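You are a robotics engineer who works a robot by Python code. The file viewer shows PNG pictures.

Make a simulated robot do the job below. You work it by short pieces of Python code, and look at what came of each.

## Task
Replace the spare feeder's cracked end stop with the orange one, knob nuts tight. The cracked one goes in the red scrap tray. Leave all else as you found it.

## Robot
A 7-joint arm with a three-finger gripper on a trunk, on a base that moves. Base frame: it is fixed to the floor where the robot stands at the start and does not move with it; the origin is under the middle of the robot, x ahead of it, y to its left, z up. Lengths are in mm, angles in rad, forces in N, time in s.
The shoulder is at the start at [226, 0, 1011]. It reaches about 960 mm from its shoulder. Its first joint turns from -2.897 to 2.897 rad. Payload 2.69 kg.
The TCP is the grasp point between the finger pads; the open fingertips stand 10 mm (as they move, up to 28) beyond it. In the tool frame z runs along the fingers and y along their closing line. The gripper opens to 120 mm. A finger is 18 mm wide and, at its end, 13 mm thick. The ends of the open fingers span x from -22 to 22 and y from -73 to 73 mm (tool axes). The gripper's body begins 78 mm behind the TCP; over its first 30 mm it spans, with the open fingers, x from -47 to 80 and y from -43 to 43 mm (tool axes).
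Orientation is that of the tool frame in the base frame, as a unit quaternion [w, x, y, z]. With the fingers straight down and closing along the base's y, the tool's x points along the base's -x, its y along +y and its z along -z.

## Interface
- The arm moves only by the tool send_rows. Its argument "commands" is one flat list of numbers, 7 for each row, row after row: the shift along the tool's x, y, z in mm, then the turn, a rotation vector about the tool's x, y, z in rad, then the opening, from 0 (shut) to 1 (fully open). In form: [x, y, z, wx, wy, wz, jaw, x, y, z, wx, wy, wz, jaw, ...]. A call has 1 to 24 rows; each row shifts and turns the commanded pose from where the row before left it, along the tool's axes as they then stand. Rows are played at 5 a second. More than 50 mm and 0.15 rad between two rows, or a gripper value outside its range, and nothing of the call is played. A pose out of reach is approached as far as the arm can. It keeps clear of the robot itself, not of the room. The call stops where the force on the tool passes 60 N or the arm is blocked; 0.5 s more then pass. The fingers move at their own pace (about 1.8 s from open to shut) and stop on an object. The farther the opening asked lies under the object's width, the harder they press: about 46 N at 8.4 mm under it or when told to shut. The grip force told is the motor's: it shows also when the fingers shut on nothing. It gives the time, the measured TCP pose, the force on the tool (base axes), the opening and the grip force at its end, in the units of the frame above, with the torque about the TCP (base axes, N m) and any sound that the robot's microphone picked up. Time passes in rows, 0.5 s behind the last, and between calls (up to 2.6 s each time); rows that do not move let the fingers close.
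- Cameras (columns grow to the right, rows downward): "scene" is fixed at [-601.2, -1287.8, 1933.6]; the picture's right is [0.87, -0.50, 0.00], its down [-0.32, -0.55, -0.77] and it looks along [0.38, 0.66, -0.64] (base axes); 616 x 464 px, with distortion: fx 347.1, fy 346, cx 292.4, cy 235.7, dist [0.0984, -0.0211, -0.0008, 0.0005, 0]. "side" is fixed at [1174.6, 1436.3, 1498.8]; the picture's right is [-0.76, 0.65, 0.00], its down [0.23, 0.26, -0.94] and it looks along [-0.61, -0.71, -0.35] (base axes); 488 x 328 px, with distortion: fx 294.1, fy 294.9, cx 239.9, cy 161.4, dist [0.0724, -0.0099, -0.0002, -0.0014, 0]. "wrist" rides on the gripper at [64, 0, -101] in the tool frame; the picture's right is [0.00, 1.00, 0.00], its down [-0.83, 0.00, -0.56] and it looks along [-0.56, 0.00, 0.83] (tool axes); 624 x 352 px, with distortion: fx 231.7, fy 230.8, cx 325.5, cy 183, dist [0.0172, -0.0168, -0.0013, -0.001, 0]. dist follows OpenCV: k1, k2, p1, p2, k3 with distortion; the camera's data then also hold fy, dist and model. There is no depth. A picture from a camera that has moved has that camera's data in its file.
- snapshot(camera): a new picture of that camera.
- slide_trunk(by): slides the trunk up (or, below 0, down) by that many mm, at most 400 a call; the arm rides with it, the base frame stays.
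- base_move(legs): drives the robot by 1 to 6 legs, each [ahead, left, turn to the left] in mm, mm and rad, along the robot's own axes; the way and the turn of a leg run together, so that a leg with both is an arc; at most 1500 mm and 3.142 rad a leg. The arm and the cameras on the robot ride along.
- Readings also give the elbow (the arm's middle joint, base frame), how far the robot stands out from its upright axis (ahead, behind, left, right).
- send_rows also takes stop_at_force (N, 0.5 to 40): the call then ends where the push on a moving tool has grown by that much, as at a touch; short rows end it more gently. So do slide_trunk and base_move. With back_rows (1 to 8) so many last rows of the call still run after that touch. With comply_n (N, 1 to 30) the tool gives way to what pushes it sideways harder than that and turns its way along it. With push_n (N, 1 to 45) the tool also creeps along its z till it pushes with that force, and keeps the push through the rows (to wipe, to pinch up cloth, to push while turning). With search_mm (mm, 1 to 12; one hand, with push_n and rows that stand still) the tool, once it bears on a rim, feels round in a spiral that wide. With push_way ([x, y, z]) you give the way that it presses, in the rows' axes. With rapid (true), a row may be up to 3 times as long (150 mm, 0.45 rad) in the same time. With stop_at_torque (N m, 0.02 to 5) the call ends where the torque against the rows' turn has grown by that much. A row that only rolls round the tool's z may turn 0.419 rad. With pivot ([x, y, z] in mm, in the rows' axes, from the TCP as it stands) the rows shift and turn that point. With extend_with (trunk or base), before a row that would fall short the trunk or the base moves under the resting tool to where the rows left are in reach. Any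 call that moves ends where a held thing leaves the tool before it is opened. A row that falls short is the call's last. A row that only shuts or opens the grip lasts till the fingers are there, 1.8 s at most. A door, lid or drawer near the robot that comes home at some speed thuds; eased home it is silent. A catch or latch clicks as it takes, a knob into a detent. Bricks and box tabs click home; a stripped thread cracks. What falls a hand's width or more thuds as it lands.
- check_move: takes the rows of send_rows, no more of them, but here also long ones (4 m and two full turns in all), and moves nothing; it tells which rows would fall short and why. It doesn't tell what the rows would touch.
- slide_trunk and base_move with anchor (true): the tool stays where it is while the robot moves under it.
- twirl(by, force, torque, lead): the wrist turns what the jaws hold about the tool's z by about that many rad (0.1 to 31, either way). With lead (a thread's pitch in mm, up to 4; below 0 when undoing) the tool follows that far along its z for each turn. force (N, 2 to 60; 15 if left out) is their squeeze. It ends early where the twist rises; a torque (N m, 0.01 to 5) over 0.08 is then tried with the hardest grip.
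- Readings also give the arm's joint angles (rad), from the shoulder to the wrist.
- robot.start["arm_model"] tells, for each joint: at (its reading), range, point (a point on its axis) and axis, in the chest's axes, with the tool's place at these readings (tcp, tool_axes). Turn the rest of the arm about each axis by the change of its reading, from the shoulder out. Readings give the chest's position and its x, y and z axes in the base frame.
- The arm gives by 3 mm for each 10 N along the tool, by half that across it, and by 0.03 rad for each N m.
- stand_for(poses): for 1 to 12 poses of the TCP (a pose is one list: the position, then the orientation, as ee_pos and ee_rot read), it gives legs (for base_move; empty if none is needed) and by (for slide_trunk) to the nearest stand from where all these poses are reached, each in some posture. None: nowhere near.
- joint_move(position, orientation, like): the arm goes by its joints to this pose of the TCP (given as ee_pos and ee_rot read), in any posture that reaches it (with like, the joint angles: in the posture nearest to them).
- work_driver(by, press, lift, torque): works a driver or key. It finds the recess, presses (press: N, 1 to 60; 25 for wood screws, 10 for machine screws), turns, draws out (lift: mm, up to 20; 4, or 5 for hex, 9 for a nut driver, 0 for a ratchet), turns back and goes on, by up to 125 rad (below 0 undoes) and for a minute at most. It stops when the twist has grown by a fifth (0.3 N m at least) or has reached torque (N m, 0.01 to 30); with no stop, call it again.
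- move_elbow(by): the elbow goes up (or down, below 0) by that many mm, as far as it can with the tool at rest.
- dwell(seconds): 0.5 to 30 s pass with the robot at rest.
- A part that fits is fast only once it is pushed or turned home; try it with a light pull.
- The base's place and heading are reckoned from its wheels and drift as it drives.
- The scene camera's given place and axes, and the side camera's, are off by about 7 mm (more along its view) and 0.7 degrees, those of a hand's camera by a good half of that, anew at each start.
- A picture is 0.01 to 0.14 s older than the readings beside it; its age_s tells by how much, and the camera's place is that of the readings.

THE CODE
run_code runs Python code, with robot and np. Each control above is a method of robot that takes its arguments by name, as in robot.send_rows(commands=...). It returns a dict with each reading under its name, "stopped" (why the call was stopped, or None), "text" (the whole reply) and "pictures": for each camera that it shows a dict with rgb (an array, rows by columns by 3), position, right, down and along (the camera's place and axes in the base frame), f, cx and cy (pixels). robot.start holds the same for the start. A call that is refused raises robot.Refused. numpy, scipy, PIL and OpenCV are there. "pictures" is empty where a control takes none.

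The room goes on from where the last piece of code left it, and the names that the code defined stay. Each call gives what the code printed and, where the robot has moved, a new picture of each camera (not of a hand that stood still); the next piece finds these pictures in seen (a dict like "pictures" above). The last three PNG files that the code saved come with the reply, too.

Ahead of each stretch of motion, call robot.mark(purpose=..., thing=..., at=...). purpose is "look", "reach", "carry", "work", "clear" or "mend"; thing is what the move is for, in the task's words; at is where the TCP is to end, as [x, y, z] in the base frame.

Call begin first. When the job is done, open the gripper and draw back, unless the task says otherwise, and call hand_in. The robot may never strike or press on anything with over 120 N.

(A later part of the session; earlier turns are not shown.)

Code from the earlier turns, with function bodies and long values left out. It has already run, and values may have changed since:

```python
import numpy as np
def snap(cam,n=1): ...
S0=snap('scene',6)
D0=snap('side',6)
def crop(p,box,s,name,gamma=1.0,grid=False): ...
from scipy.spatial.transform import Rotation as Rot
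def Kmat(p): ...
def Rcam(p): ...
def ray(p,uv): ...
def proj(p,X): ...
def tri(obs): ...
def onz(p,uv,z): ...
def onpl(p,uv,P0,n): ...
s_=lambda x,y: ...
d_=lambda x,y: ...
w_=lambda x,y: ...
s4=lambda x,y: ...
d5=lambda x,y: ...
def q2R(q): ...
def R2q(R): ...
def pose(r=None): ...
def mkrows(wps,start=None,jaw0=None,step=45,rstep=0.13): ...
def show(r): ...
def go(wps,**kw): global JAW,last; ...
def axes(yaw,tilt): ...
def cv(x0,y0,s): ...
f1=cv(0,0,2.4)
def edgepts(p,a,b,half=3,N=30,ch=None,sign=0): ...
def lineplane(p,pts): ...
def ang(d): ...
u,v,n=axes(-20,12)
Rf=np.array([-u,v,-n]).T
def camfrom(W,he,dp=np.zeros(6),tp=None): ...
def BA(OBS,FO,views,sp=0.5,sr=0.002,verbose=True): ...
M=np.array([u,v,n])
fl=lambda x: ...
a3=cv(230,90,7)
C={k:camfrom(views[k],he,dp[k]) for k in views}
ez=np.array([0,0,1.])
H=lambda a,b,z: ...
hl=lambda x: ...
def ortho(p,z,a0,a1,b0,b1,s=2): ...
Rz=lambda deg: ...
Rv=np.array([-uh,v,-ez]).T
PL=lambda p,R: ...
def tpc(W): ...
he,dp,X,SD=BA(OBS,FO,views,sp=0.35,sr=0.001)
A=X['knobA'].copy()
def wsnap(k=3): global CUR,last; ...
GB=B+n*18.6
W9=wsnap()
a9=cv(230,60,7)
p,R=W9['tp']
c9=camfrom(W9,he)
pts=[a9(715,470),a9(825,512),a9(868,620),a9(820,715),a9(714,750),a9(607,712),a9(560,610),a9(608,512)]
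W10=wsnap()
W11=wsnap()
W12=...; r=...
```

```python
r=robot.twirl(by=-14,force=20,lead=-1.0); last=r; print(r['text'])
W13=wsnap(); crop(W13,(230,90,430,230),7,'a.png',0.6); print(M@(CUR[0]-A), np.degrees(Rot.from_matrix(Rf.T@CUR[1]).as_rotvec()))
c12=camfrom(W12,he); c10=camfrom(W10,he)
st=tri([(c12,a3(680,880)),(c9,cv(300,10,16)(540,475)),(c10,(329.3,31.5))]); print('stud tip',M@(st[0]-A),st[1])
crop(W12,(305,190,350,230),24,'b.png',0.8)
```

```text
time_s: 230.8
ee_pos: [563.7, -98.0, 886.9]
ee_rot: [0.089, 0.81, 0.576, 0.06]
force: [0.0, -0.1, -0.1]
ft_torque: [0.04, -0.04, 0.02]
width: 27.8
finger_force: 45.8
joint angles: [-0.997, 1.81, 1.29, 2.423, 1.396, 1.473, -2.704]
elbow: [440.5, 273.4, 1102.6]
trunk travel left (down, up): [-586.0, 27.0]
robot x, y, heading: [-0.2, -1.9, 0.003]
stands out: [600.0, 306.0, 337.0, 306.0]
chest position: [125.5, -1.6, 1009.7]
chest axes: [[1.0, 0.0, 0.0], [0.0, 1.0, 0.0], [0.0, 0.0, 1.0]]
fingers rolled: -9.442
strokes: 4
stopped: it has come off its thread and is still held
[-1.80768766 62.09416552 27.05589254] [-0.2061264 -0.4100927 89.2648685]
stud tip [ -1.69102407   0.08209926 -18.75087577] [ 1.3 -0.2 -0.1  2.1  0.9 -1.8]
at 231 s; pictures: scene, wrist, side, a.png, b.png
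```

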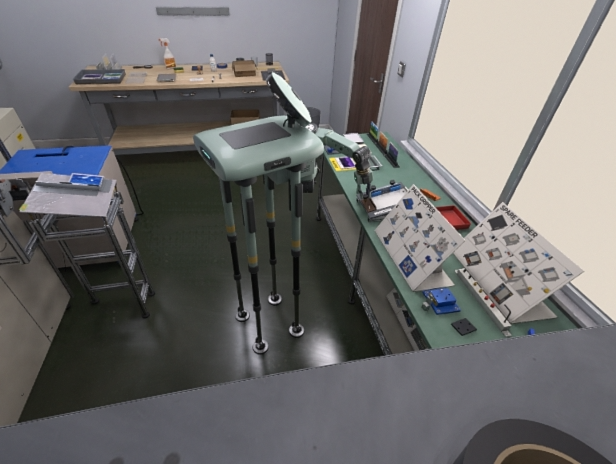

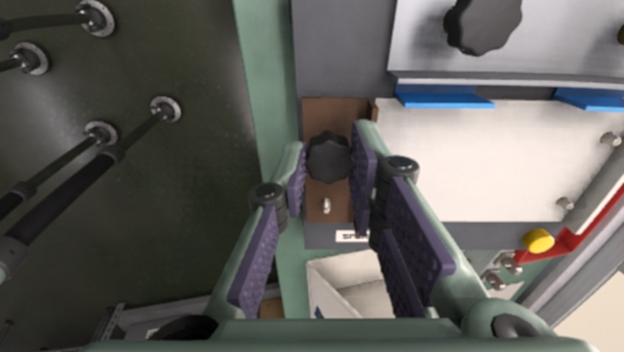

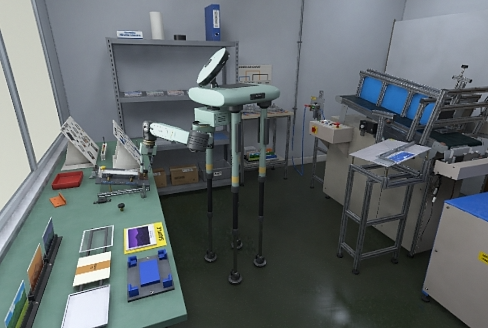

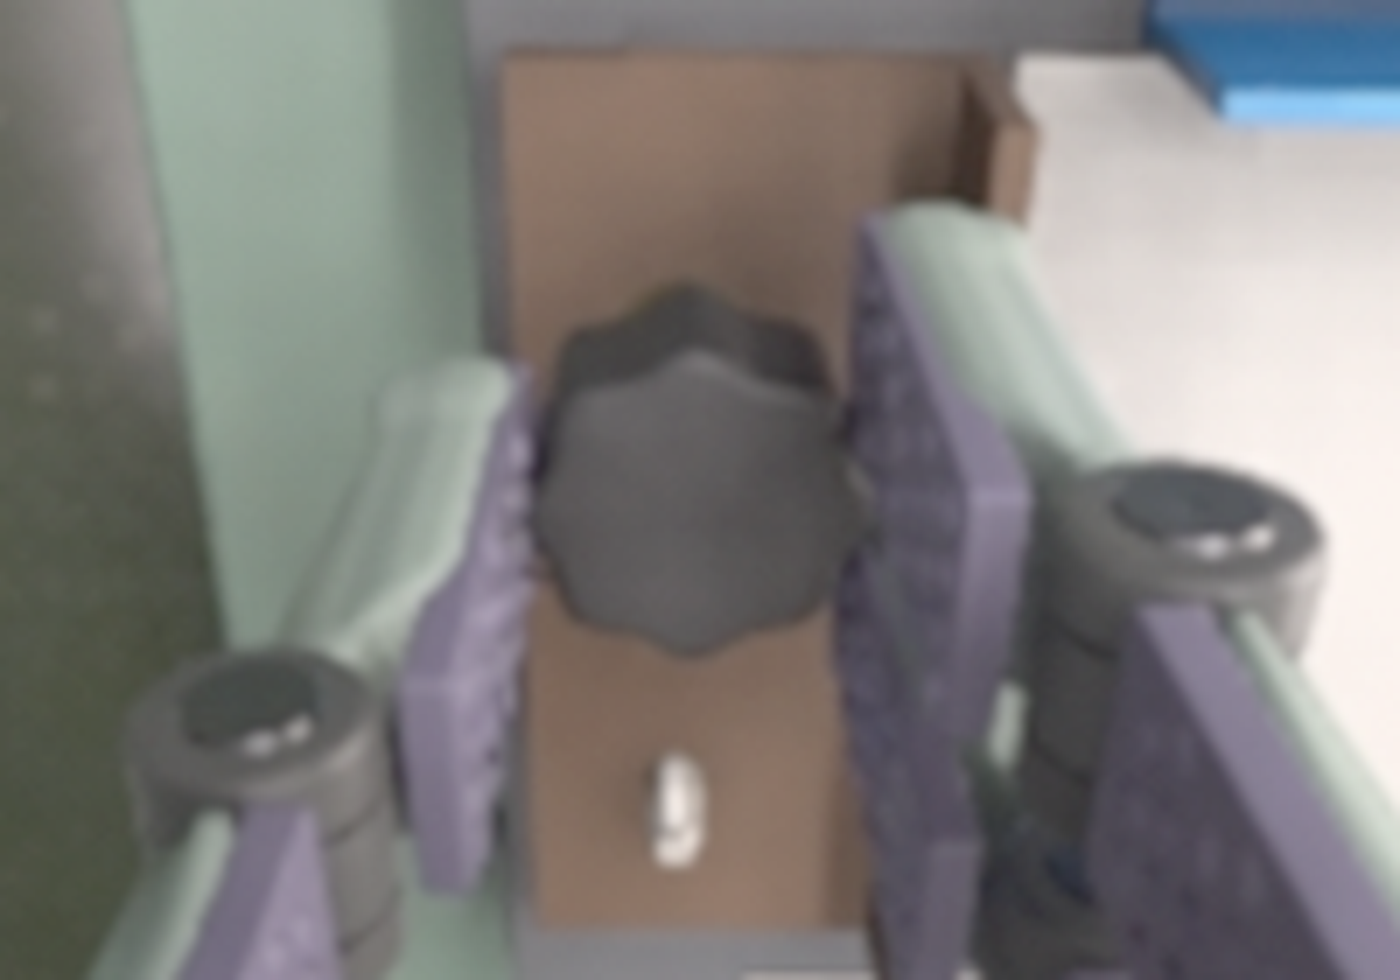

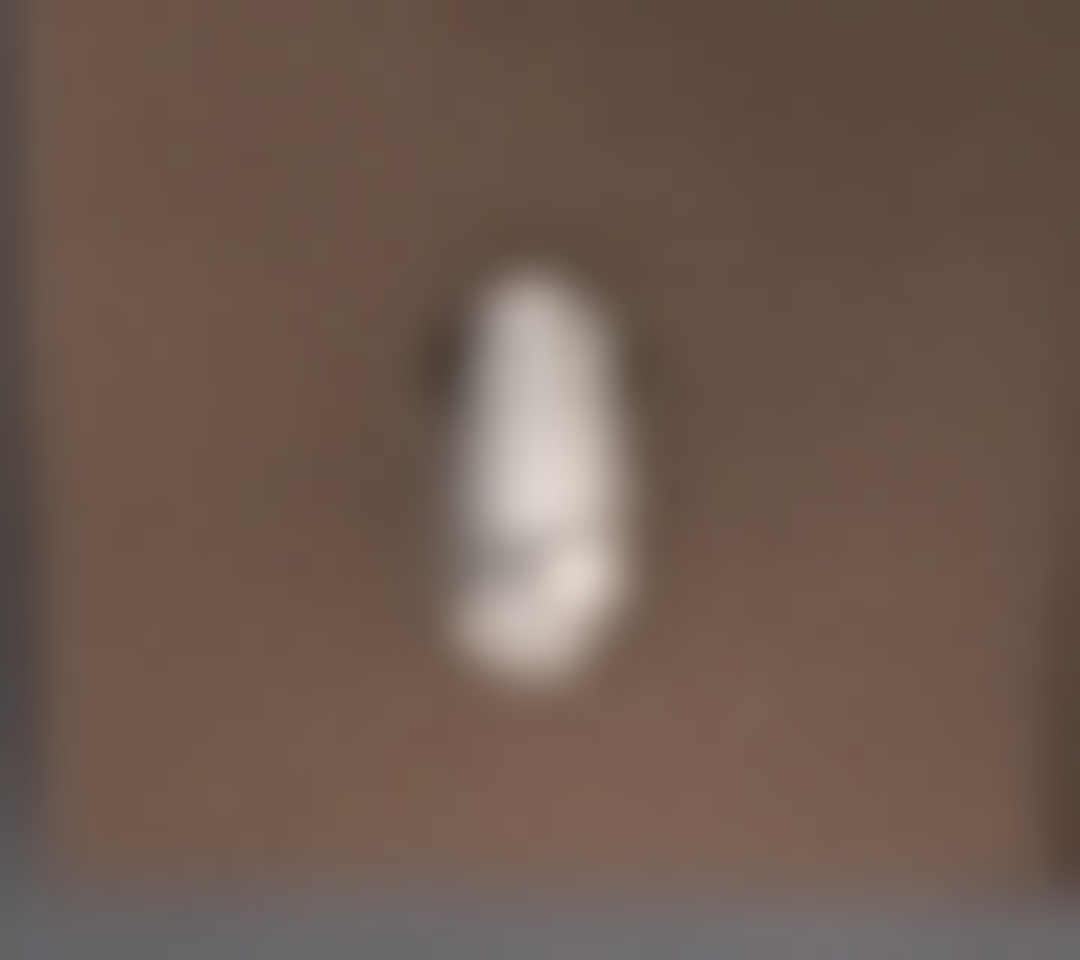

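```python
NB=H(110,262,830.4); p,R=CUR; JAW=0
robot.mark(purpose='carry',thing='second knob nut',at=[float(x) for x in NB])
r=go([(p+n*28,R,0,14),(H(0,95,945),Rf@Rz(-255),0),(H(95,235,935),Rv@Rz(-195),0),(NB+ez*40,Rv@Rz(-180),0),(NB+ez*8,Rv@Rz(-180),0)],start=CUR)
W14=wsnap(); print(hl(CUR[0]),np.degrees(Rot.from_matrix((Rv@Rz(-180)).T@CUR[1]).as_rotvec()))
r=go([(np.array([CUR[0][0],CUR[0][1],825]),Rv@Rz(-180),0,2.0)],stop_at_force=3,start=CUR)
W15=wsnap(); print(hl(CUR[0]),np.degrees(Rot.from_matrix((Rv@Rz(-180)).T@CUR[1]).as_rotvec()))
```

```text
time_s: 235.1
ee_pos: [741.3, 48.8, 839.8]
ee_rot: [0.001, 0.985, -0.172, 0.0]
force: [-1.0, 1.2, -0.2]
ft_torque: [-0.03, -0.04, 0.0]
width: 27.8
finger_force: 46.0
joint angles: [-0.965, 1.695, 1.513, 1.724, 1.438, 1.609, -0.419]
elbow: [458.6, 270.2, 1056.7]
joints allow a turn about the tool's z of: [3.316, -2.618]
trunk travel left (down, up): [-586.0, 27.0]
robot x, y, heading: [-0.2, -1.9, 0.003]
stands out: [827.0, 306.0, 343.0, 306.0]
chest position: [125.4, -1.6, 1009.6]
chest axes: [[1.0, 0.0, 0.0001], [0.0, 1.0, 0.0], [-0.0001, 0.0, 1.0]]
[108.3 262.3 839.6] [-0.10976499 -0.12774426 -0.04682324]
time_s: 237.1
ee_pos: [742.0, 49.5, 830.5]
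ee_rot: [0.001, 0.985, -0.171, 0.0]
force: [0.6, 0.4, 0.2]
ft_torque: [-0.02, 0.02, 0.02]
width: 27.8
finger_force: 46.3
joint angles: [-0.965, 1.686, 1.525, 1.73, 1.449, 1.599, -0.422]
elbow: [456.5, 274.0, 1052.1]
joints allow a turn about the tool's z of: [3.316, -2.618]
trunk travel left (down, up): [-586.0, 27.0]
robot x, y, heading: [-0.2, -1.9, 0.003]
stands out: [827.0, 306.0, 343.0, 306.0]
chest position: [125.5, -1.6, 1009.5]
chest axes: [[1.0, 0.0, 0.0], [0.0, 1.0, 0.0], [0.0, 0.0, 1.0]]
stopped in row 7: the force on the tool changed by as much as was asked; the commanded pose now lies on the row's line, as far along as the tool got
[110.6 262.7 830.6] [-0.13988172 -0.03111892 -0.09241523]
at 237 s; pictures: scene, wrist, side
```

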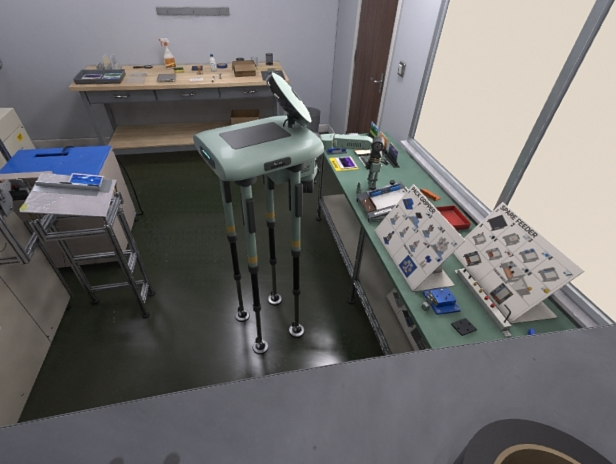

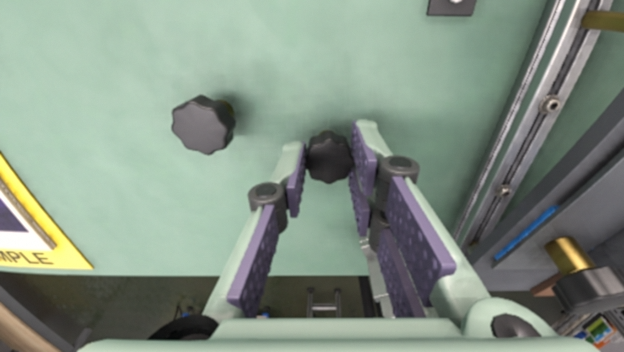

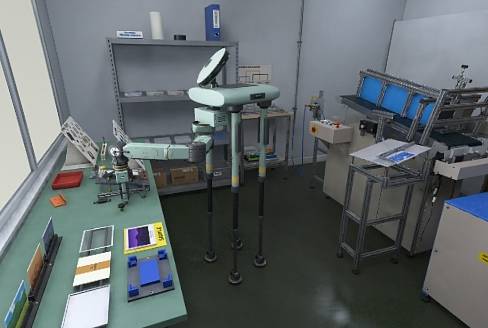

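```python
PNB=W15['tp']; p,R=PNB
FP=lambda a,b,c:A+u*a+v*b+n*c
GS=FP(26,31,0)
robot.mark(purpose='clear',thing='second knob nut',at=[float(x) for x in p+ez*40])
r=robot.send_rows(commands=[0,0,0,0,0,0,42/120]); JAW=42
robot.mark(purpose='reach',thing='cracked end stop',at=[float(x) for x in GS])
r=go([(p+ez*40,R,42,20),(H(95,235,925),Rv@Rz(-165),38),(H(45,110,945),Rf@Rz(-120),28),(GS+n*55,Rf@Rz(-90),22),(GS+n*30,Rf@Rz(-90),22)],start=PNB)
W16=wsnap(); crop(W16,(230,20,430,230),6,'a.png',0.6); print(M@(CUR[0]-A),np.degrees(Rot.from_matrix((Rf@Rz(-90)).T@CUR[1]).as_rotvec()))
```

```text
time_s: 242.0
ee_pos: [575.7, -136.1, 893.4]
ee_rot: [0.064, -0.568, 0.816, -0.085]
force: [0.3, 0.1, 0.1]
ft_torque: [0.0, 0.01, 0.01]
width: 21.8
finger_force: 0.1
joint angles: [-0.822, 1.733, 1.276, 2.344, 1.449, 1.592, 0.375]
elbow: [490.0, 235.2, 1076.9]
joints allow a turn about the tool's z of: [2.618, -3.491]
trunk travel left (down, up): [-586.0, 27.0]
robot x, y, heading: [-0.2, -1.9, 0.003]
stands out: [606.0, 306.0, 306.0, 306.0]
chest position: [126.1, -0.3, 1010.5]
chest axes: [[1.0, 0.0, -0.0001], [0.0, 1.0, 0.0], [0.0001, 0.0, 1.0]]
[22.39428119 31.22537145 29.46835752] [ 0.07772334 -0.36236241  0.39657388]
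at 242 s; pictures: scene, wrist, side, a.png
```

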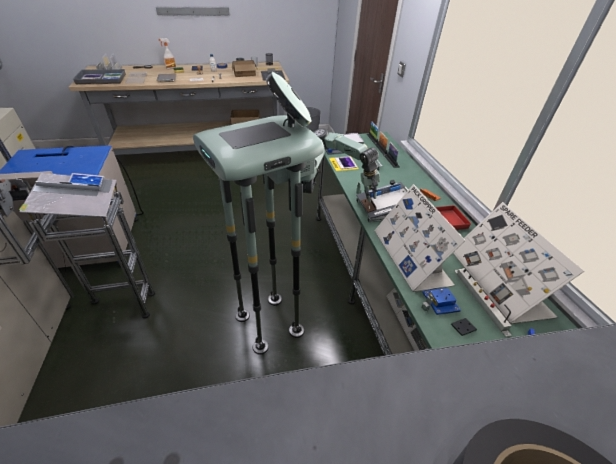

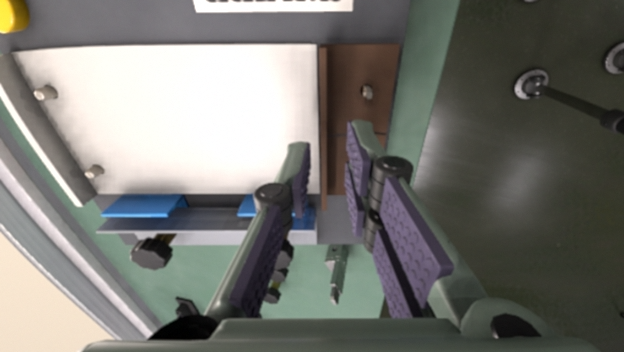

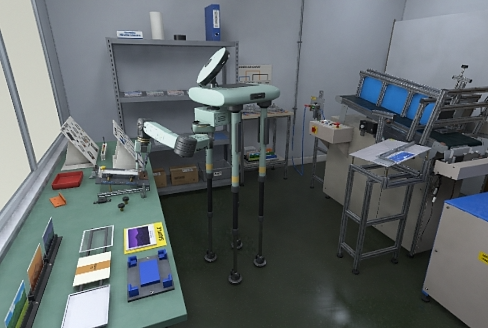

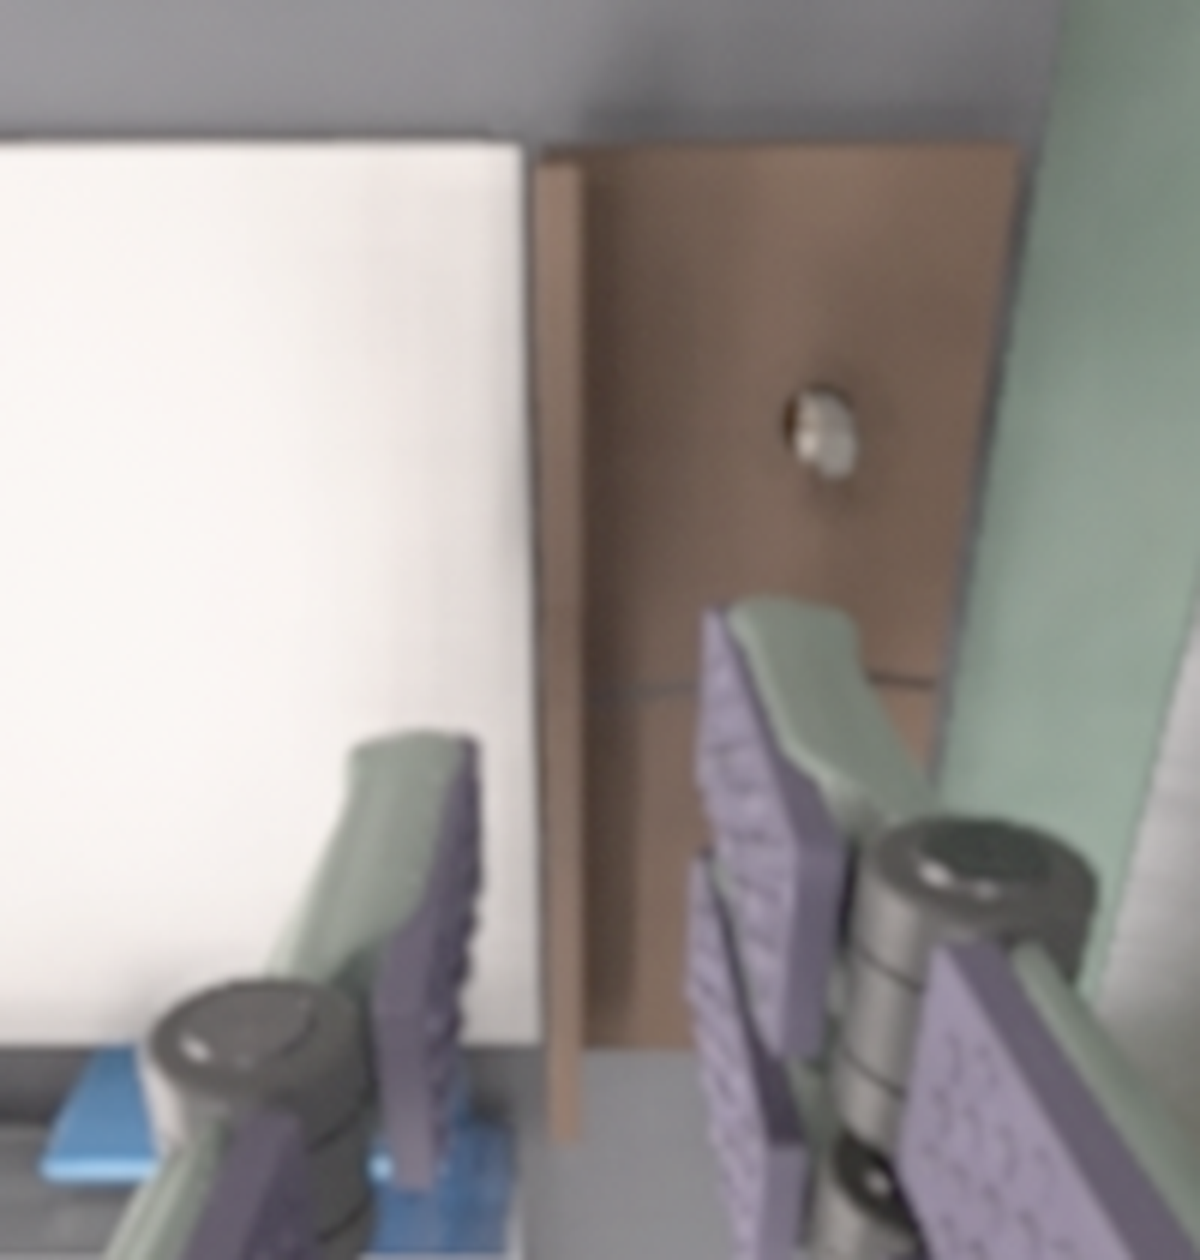

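```python
a16=cv(230,20,6); c16=camfrom(W16,he); p,R=CUR
w0=onpl(c16,a16(559,165),FP(0,0,-12),n); w1=onpl(c16,a16(565,1145),FP(0,0,-12),n)
print(M@(w0-A),M@(w1-A),R.T@(w0-p),R.T@(w1-p))
print('hole',M@(onpl(c16,a16(818,422),FP(0,0,-33.5),n)-A),'stud',M@(onpl(c16,a16(833,452),FP(0,0,-19),n)-A))
for q in [(524,142),(542,1043),(1020,150)]: print(M@(onpl(c16,a16(*q),FP(0,0,-33.5),n)-A))
wm=(w0+w1)/2; tgt=wm+n*12
robot.mark(purpose='reach',thing='cracked end stop',at=[float(x) for x in tgt])
r=go([(tgt+n*16,Rf@Rz(-90),20,14),(tgt,Rf@Rz(-90),16,10)],start=CUR,stop_at_force=6)
W17=wsnap(); crop(W17,(230,0,430,230),6,'a.png',0.6); print(M@(CUR[0]-A))
```

```text
[ 25.11406072 -25.06145761 -12.        ] [ 25.96470847  89.53911032 -12.        ] [56.52799599 -3.05419338 41.11552715] [-58.07341899  -3.11113013  41.84093263]
hole [ -3.22185539   1.45664297 -33.5       ] stud [ -2.66173739   1.13984551 -19.        ]
[ 28.82627428 -25.50958774 -33.5       ]
[ 29.48047186  88.4101744  -33.5       ]
[-21.22160855 -24.46917377 -33.5       ]
time_s: 243.9
ee_pos: [584.2, -139.1, 865.5]
ee_rot: [0.059, -0.573, 0.813, -0.085]
force: [-0.2, 0.3, -0.9]
ft_torque: [0.01, 0.01, -0.01]
width: 16.1
finger_force: 0.1
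joint angles: [-0.815, 1.702, 1.354, 2.34, 1.522, 1.555, 0.374]
elbow: [495.0, 235.4, 1067.0]
joints allow a turn about the tool's z of: [2.618, -3.316]
trunk travel left (down, up): [-586.0, 27.0]
robot x, y, heading: [-0.2, -1.9, 0.003]
stands out: [615.0, 306.0, 306.0, 306.0]
chest position: [126.1, -0.3, 1010.5]
chest axes: [[1.0, 0.0, 0.0], [0.0, 1.0, 0.0], [0.0, 0.0, 1.0]]
[27.66927259 30.77495956 -0.69942546]
at 244 s; pictures: scene, wrist, side, a.png
```

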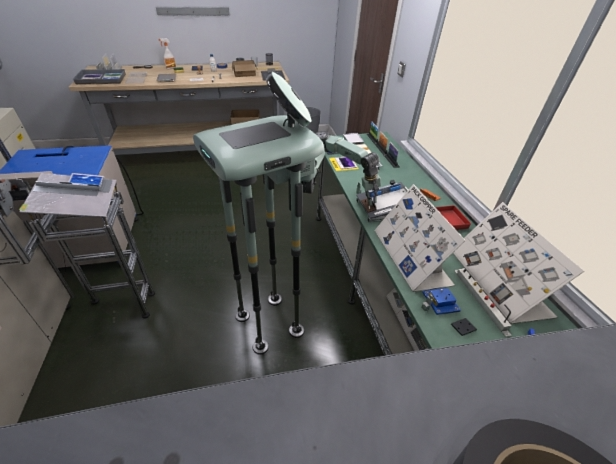

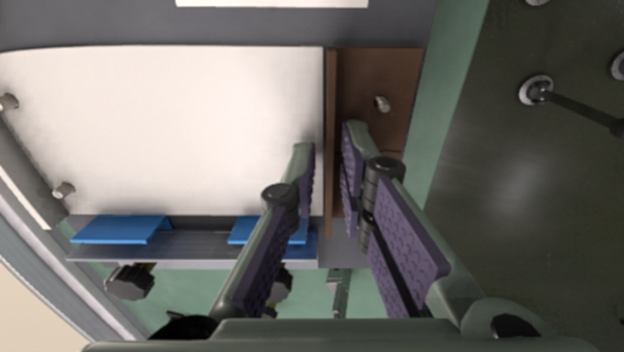

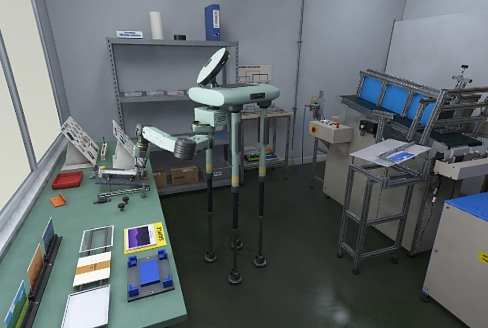

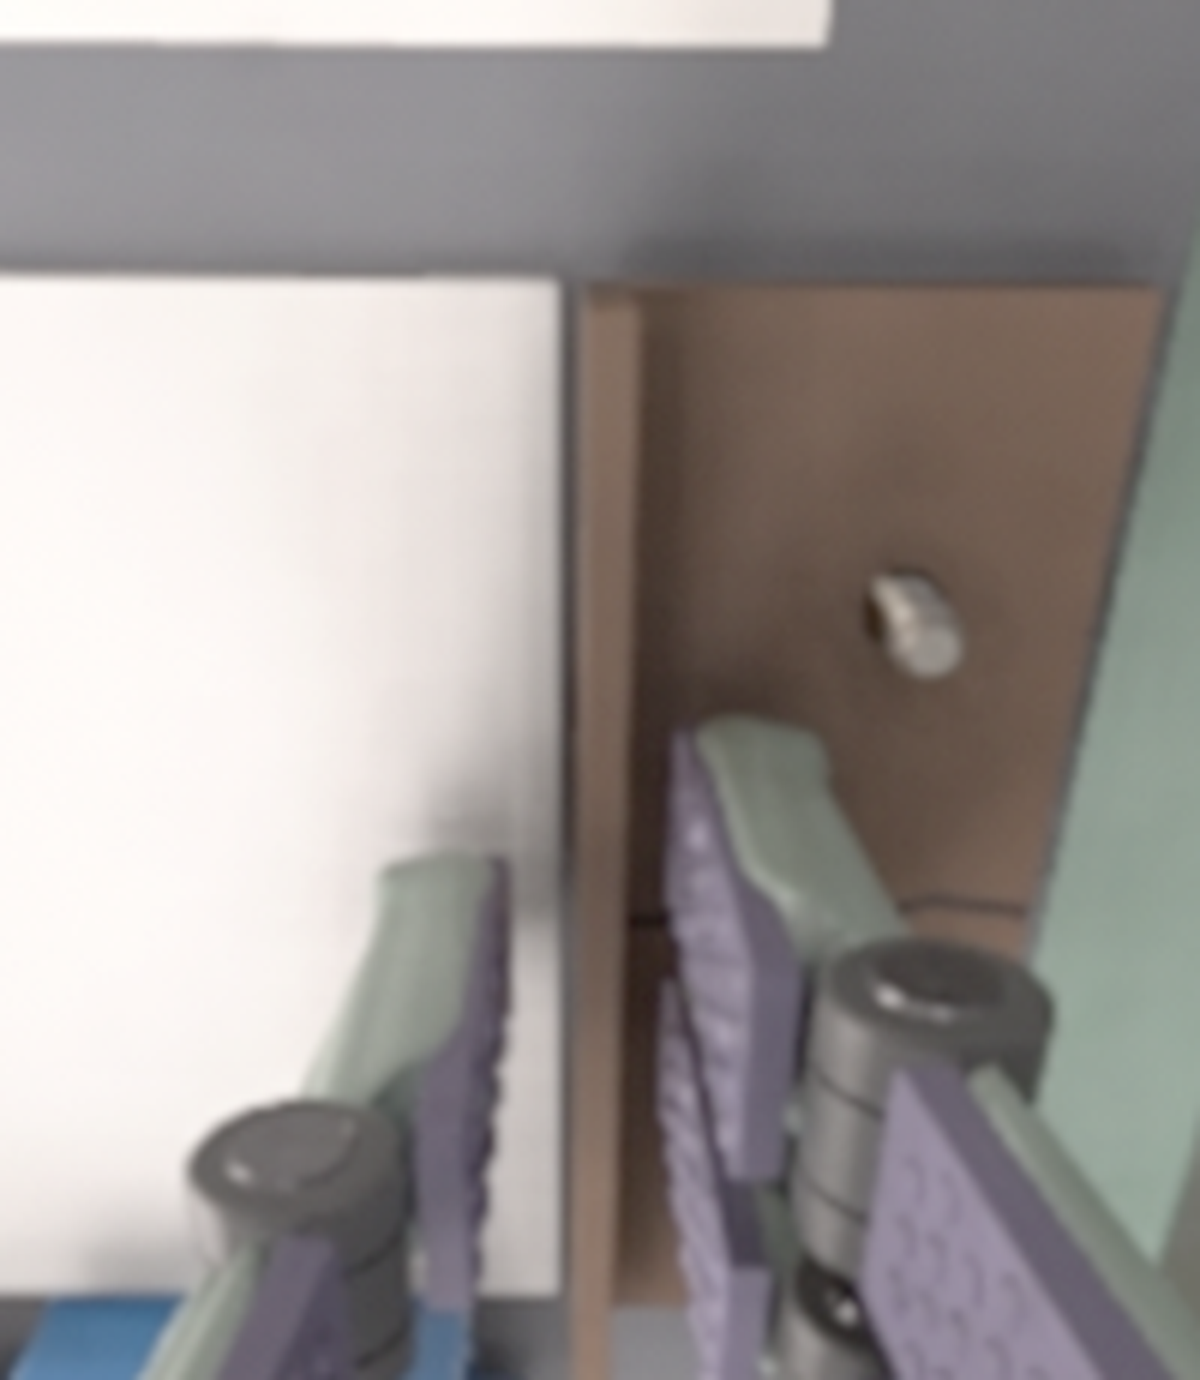

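```python
r=robot.send_rows(commands=[0,1.1,0,0,0,0,10/120, 0,0,0,0,0,0,0]); last=r; JAW=0; print(r['force'],r['width'],r['finger_force'])
W18=wsnap(); print(M@(CUR[0]-A)); crop(W18,(230,0,430,230),6,'a.png',0.6)
robot.mark(purpose='carry',thing='cracked end stop',at=[float(x) for x in GS+n*35])
r=robot.send_rows(commands=[0,0,-8,0,0,0,0]*4,stop_at_force=12); last=r; print(r['text'])
W19=wsnap(); print(M@(CUR[0]-A)); crop(W19,(230,0,430,230),6,'b.png',0.6)
x,e=tri([(S0,s4(772,367)),(D0,d5(303,148))]); print('spare board top',hl(x),e)
x,e=tri([(S0,s4(574,572)),(D0,d5(478,330))]); print('spare board bottom',hl(x),e)
for o in ([(S0,s_(1090,405)),(D0,d_(130,328)),(C['0'],w_(120,922)),(C['1'],f1(757,687))],[(S0,s_(1255,580)),(D0,d_(200,203)),(C['1'],f1(594,686))],[(C['0'],w_(190,790)),(D0,d_(435,300))],[(C['1'],f1(560,627)),(D0,d_(472,178))]):
    x,e=tri(o); print('tray',hl(x),e)
```

```text
[-0.2, 0.1, -0.4] 3.8 38.2
[26.43952461 30.82481148 -0.15416092]
time_s: 246.5
ee_pos: [577.3, -136.0, 896.2]
ee_rot: [0.06, -0.573, 0.813, -0.086]
force: [0.6, 0.3, -0.6]
ft_torque: [0.0, -0.02, 0.02]
width: 3.8
finger_force: 43.8
joint angles: [-0.827, 1.737, 1.269, 2.334, 1.436, 1.59, 0.377]
elbow: [494.2, 238.9, 1081.2]
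joints allow a turn about the tool's z of: [2.618, -3.491]
trunk travel left (down, up): [-586.0, 27.0]
robot x, y, heading: [-0.2, -1.9, 0.003]
stands out: [609.0, 306.0, 306.0, 306.0]
chest position: [126.1, -0.3, 1010.5]
chest axes: [[1.0, 0.0, 0.0], [0.0, 1.0, 0.0], [0.0, 0.0, 1.0]]
[26.452517   30.83837094 32.44788252]
spare board top [ 426.3 -345.  1050.2] [-0.4  0.4 -0.6 -0.6]
spare board bottom [ 279.6 -359.6  785.6] [-0.1  0.1 -0.2 -0.1]
tray [459.8 -40.2 819. ] [ 1.5  0.4  0.4 -0.5  1.1 -0.6 -0.3  0.3]
tray [ 452.7 -200.4  819.6] [ 0.6  0.5  0.9 -0.1  0.4  0.2]
tray [336.6 -41.1 815.3] [ 0.2 -0.4 -0.7 -0.8]
tray [ 332.1 -199.6  818.2] [ 0.  -0.1 -0.2 -0.3]
at 246 s; pictures: scene, wrist, side, a.png, b.png
```

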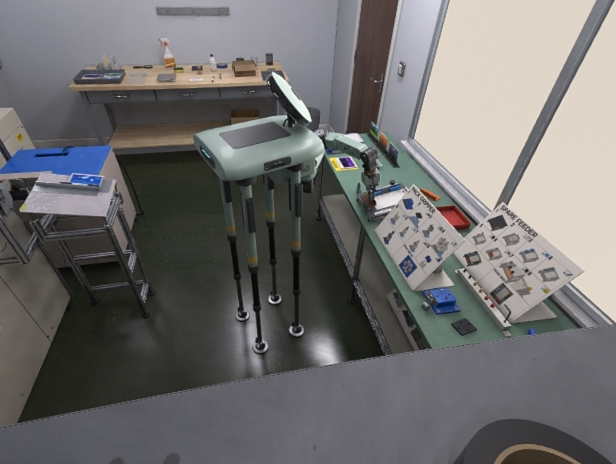

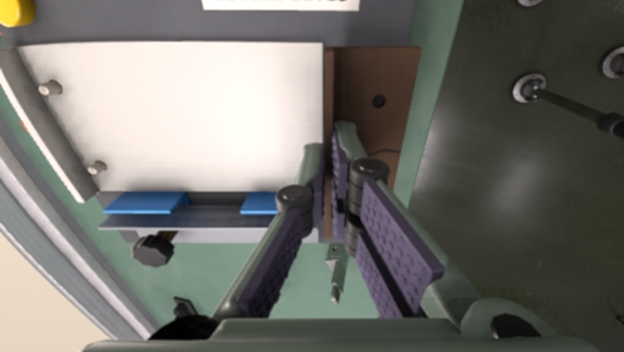

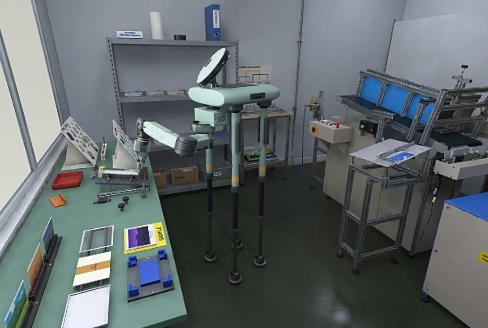

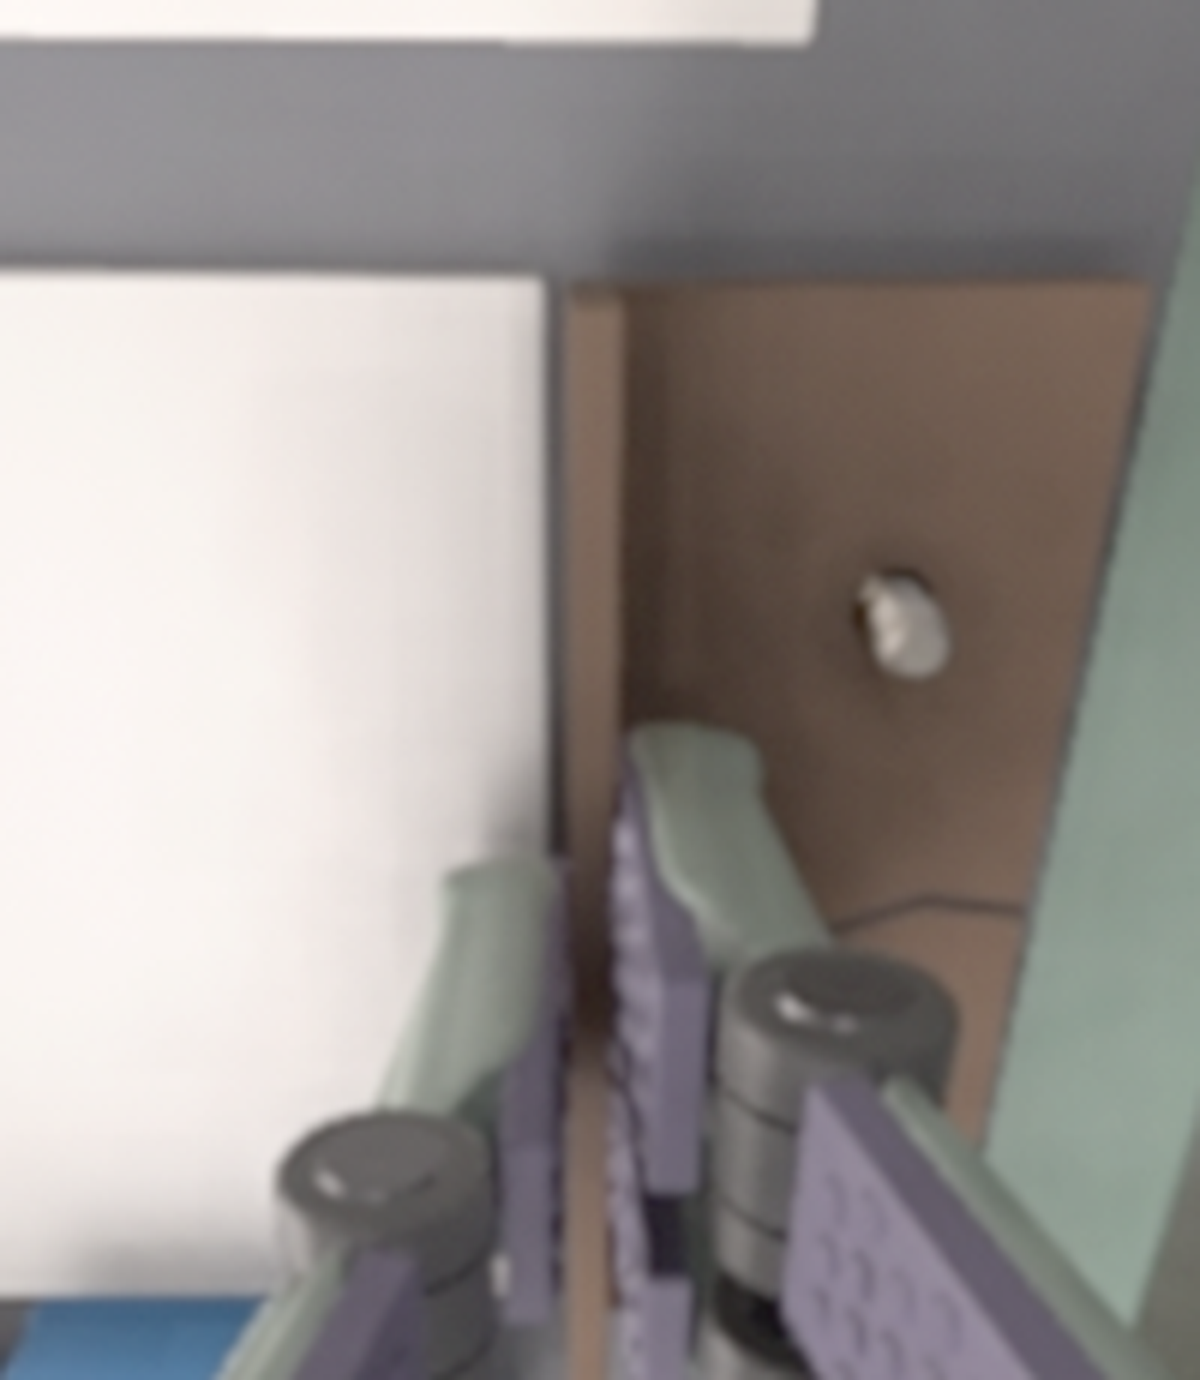

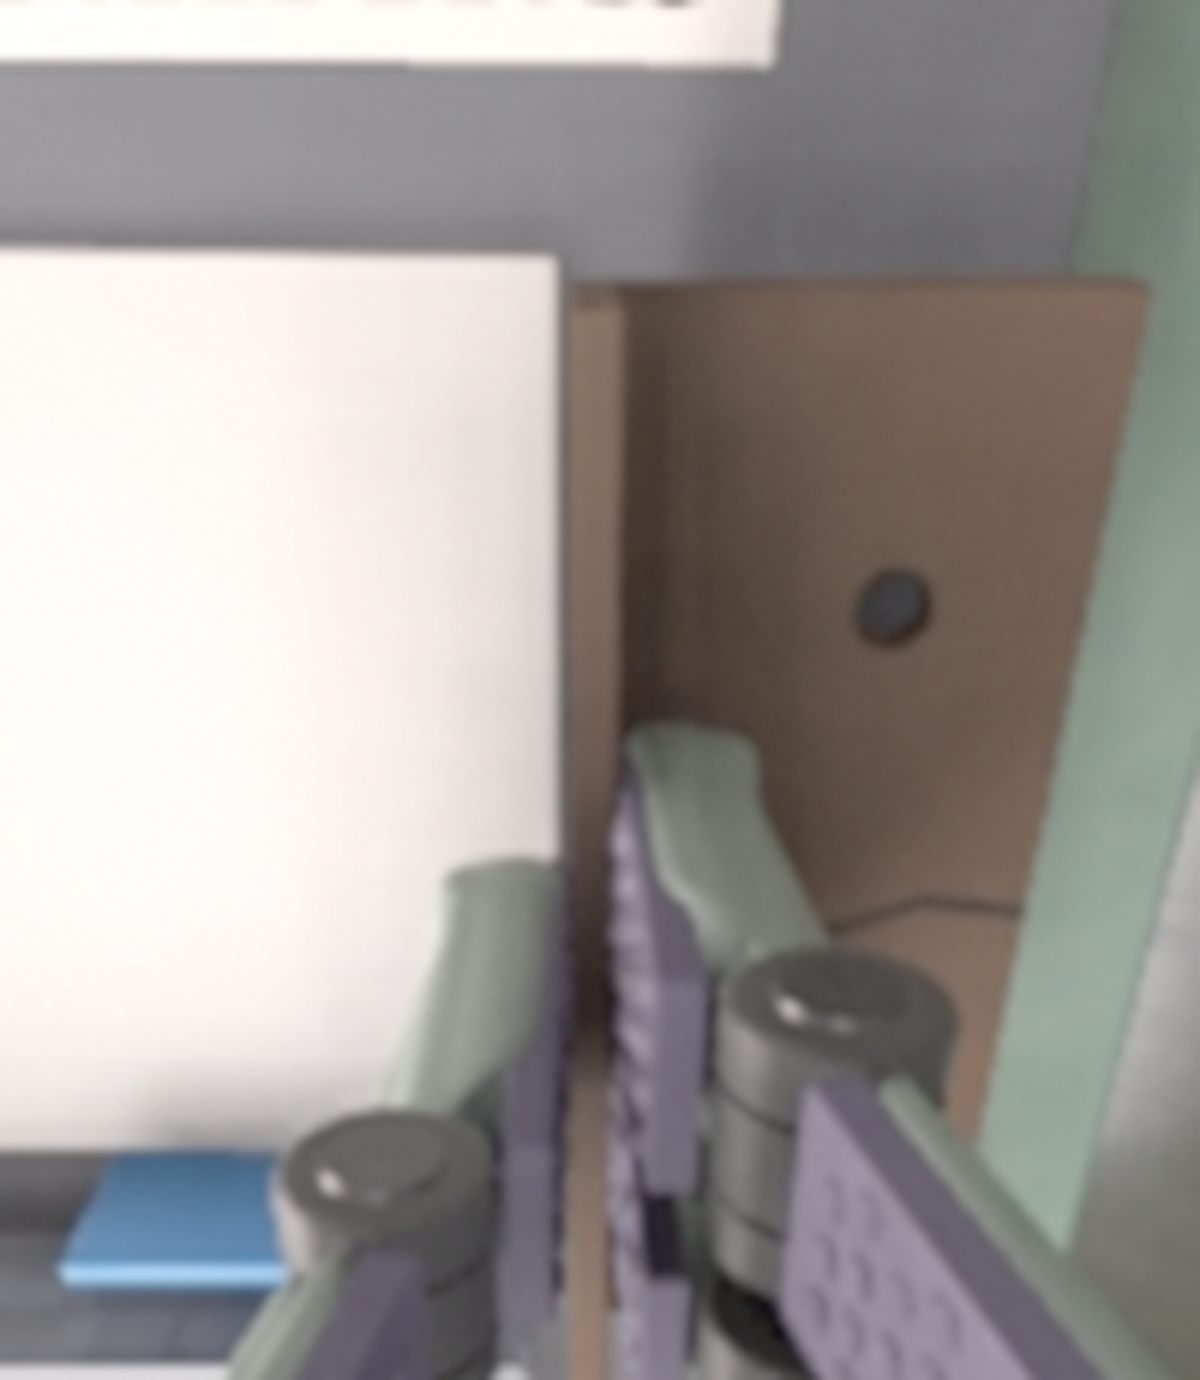

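```python
TT=H(417,-120,821)
robot.mark(purpose='carry',thing='cracked end stop',at=[float(x) for x in TT])
r=go([(H(35,31,945),Rf@Rz(-90),0),(H(150,0,985),Rv@Rz(-90),0)],start=CUR)
W20=wsnap()
r=robot.base_move(legs=[[131.6,-47.9,0]]); last=r; print(r['text'])
W21=wsnap(); print(hl(W20['tp'][0]),hl(CUR[0])); crop(W21,(0,0,624,352),2.4,'a.png',0.8)
```

```text
time_s: 247.9
ee_pos: [689.4, -210.4, 984.9]
ee_rot: [0.0, -0.574, 0.819, 0.002]
force: [0.5, -0.5, -1.0]
ft_torque: [-0.03, -0.04, 0.01]
width: 3.8
finger_force: 44.0
joint angles: [-0.426, 1.873, 1.311, 1.606, 1.248, 1.81, 0.663]
elbow: [549.1, 108.7, 1125.3]
joints allow a turn about the tool's z of: [2.269, -3.665]
trunk travel left (down, up): [-586.0, 27.0]
robot x, y, heading: [-0.2, -1.9, 0.003]
stands out: [738.0, 306.0, 306.0, 306.0]
chest position: [125.4, -1.0, 1009.5]
chest axes: [[1.0, 0.0001, 0.0001], [-0.0001, 1.0, 0.0], [-0.0001, 0.0, 1.0]]
time_s: 249.4
ee_pos: [819.6, -256.0, 985.5]
ee_rot: [0.0, -0.574, 0.819, 0.001]
force: [-0.1, 0.2, -0.3]
ft_torque: [0.01, -0.01, -0.03]
width: 3.8
finger_force: 44.1
joint angles: [-0.429, 1.873, 1.309, 1.607, 1.25, 1.808, 0.663]
elbow: [678.9, 62.3, 1125.0]
trunk travel left (down, up): [-586.0, 27.0]
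robot x, y, heading: [132.0, -47.7, 0.001]
stands out: [738.0, 306.0, 306.0, 306.0]
chest position: [256.7, -46.8, 1008.1]
chest axes: [[1.0, -0.0001, -0.0004], [0.0001, 1.0, 0.0001], [0.0004, -0.0001, 1.0]]
[1.485e+02 9.000e-01 9.856e+02] [286.2   2.1 984.8]
at 249 s; pictures: scene, wrist, side, a.png
```

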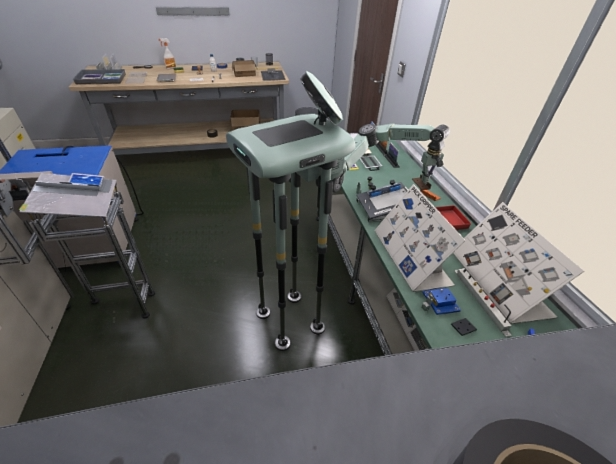

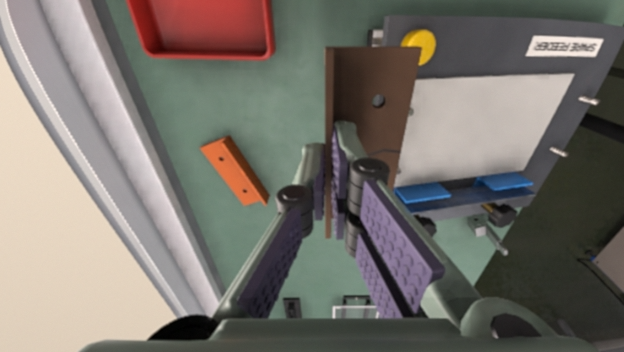

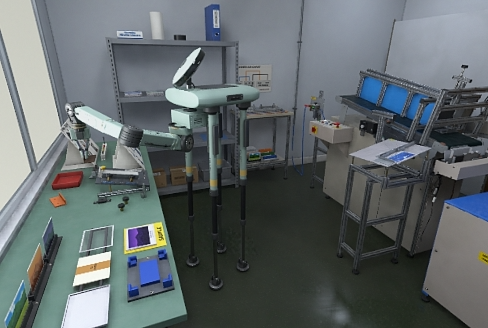

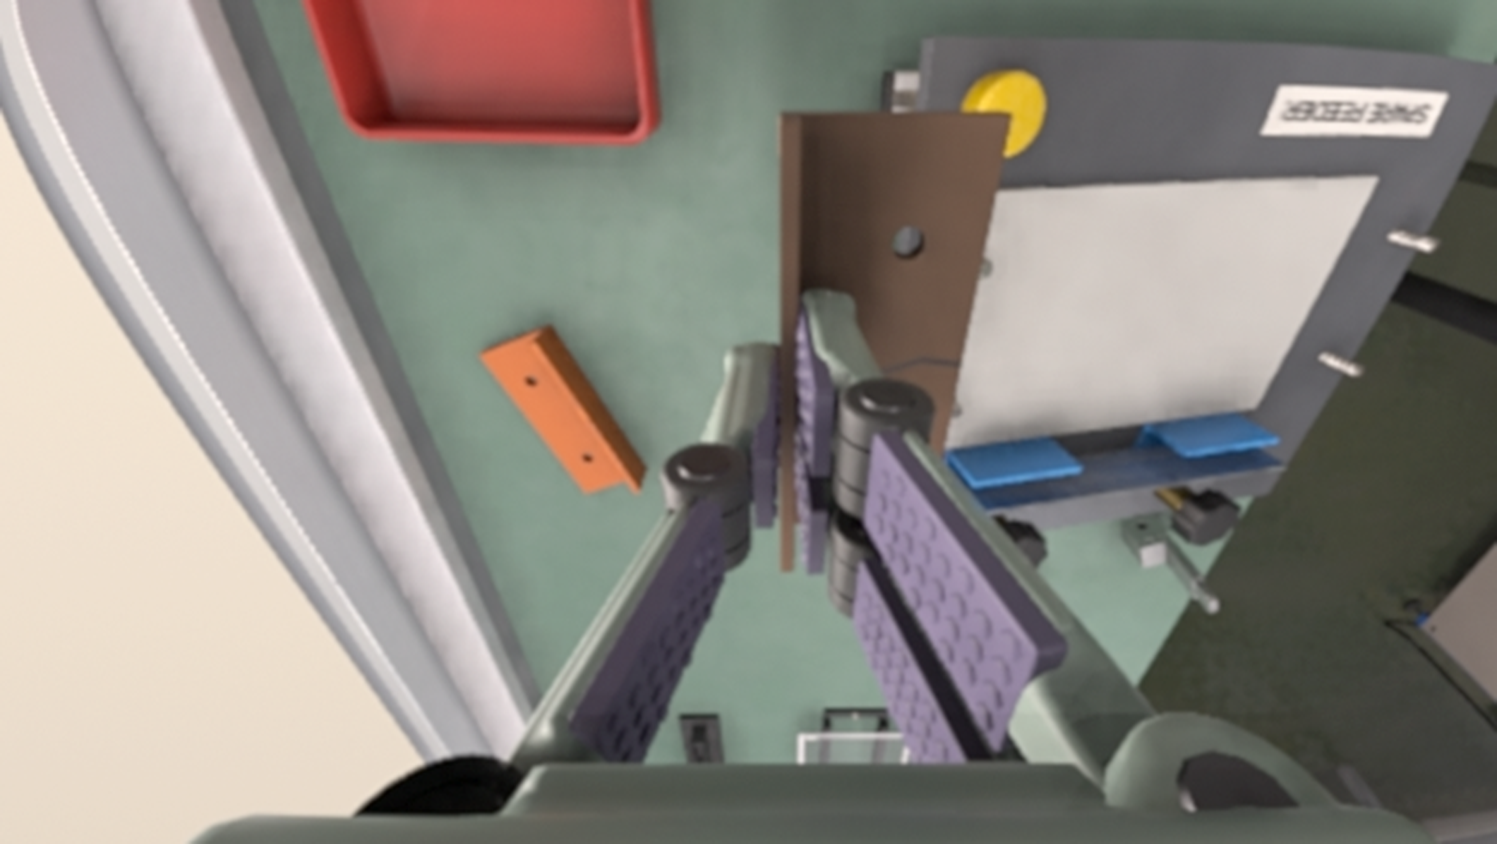

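```python
c21=camfrom(W21,he)
print('rim',[hl(onz(c21,f1(*q),818)) for q in [(305,0),(342,125),(365,141),(640,145),(660,125),(652,0)]])
print('floor',[hl(onz(c21,f1(*q),783)) for q in [(393,122),(635,122)]])
print('orange base',[hl(onz(c21,f1(*q),784.5)) for q in [(481,355),(587,493),(531,381),(588,458)]],'wall top',[hl(onz(c21,f1(*q),806)) for q in [(538,335),(641,491)]])
print('lab',[M@(onpl(c21,f1(*q),FP(0,0,-37.5),n)-A) for q in [(1449,93),(1430,137),(1260,135)]])
print('sill',[hl(onz(c21,f1(*q),780)) for q in [(255,0),(540,700)]])
wps=[(H(400,-95,935),Rv@Rz(-90),0),(H(417,-120,880),Rv@Rz(-90),0),(H(417,-120,835),Rv@Rz(-90),0)]
print(robot.check_move(commands=mkrows(wps+[(H(417,-120,815),Rv@Rz(-90),0)],start=CUR))['text'])
```

```text
rim [array([467.6, -84.6, 818. ]), array([471. , -42.3, 818. ]), array([463.8, -36.3, 818. ]), array([347.7, -34.7, 818. ]), array([338.2, -42.1, 818. ]), array([336.1, -83.3, 818. ])]
floor [array([470.2, -40.6, 783. ]), array([356.4, -40.5, 783. ])]
orange base [array([464.6,  79.1, 784.5]), array([423.5, 184.8, 784.5]), array([439.8,  96.5, 784.5]), array([416.9, 154.6, 784.5])] wall top [array([418.1,  57.2, 806. ]), array([378.8, 165.6, 806. ])]
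lab [array([  5.55993255, -57.43296978, -37.5       ]), array([  4.47385881, -40.49771779, -37.5       ]), array([ 97.26498933, -40.9883943 , -37.5       ])]
sill [array([515.4, -88.4, 780. ]), array([521.8, 448. , 780. ])]
every row is in reach
at 249 s; pictures: scene, wrist, side
```

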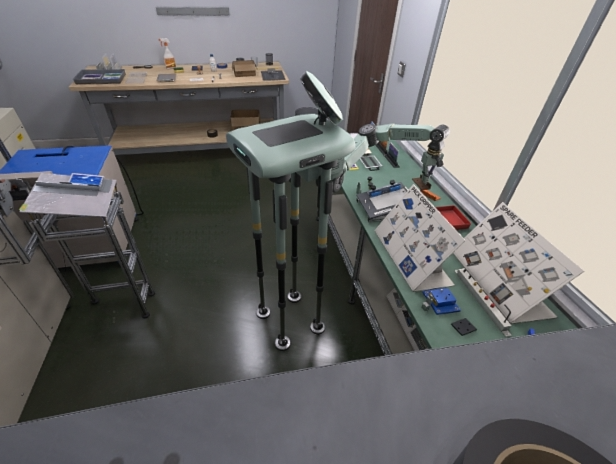

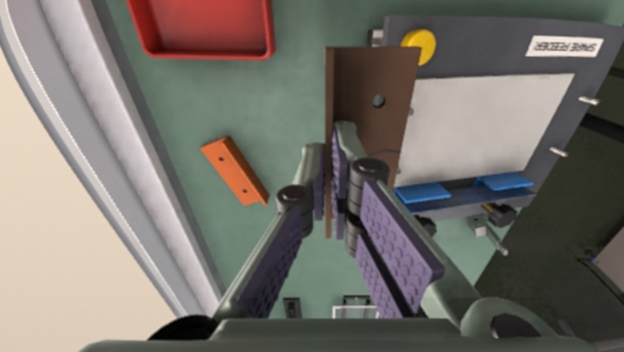

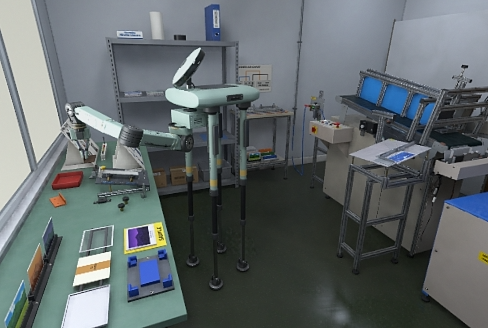

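```python
robot.mark(purpose='carry',thing='cracked end stop',at=[float(x) for x in H(421,-117,821)])
r=go([(H(390,-90,940),Rv@Rz(-90),0),(H(421,-117,895),Rv@Rz(-90),0),(H(421,-117,866),Rv@Rz(-90),0)],start=CUR)
W22=wsnap(); print(hl(CUR[0])); crop(W22,(0,0,624,352),2.4,'a.png',0.8)
```

```text
time_s: 251.3
ee_pos: [905.2, -414.4, 865.6]
ee_rot: [0.0, -0.573, 0.819, -0.001]
force: [0.1, -0.4, -0.1]
ft_torque: [0.01, -0.03, 0.0]
width: 3.8
finger_force: 43.4
joint angles: [0.089, 1.724, 1.562, 0.991, 1.447, 1.662, 0.834]
elbow: [707.5, -116.2, 1062.3]
joints allow a turn about the tool's z of: [2.094, -3.84]
trunk travel left (down, up): [-586.0, 27.0]
robot x, y, heading: [132.5, -46.8, 0.002]
stands out: [824.0, 306.0, 306.0, 453.0]
chest position: [257.0, -47.0, 1008.2]
chest axes: [[1.0, 0.0, 0.0], [0.0, 1.0, 0.0002], [0.0, -0.0002, 1.0]]
[ 423.5 -116.7  866.9]
at 251 s; pictures: scene, wrist, side, a.png
```

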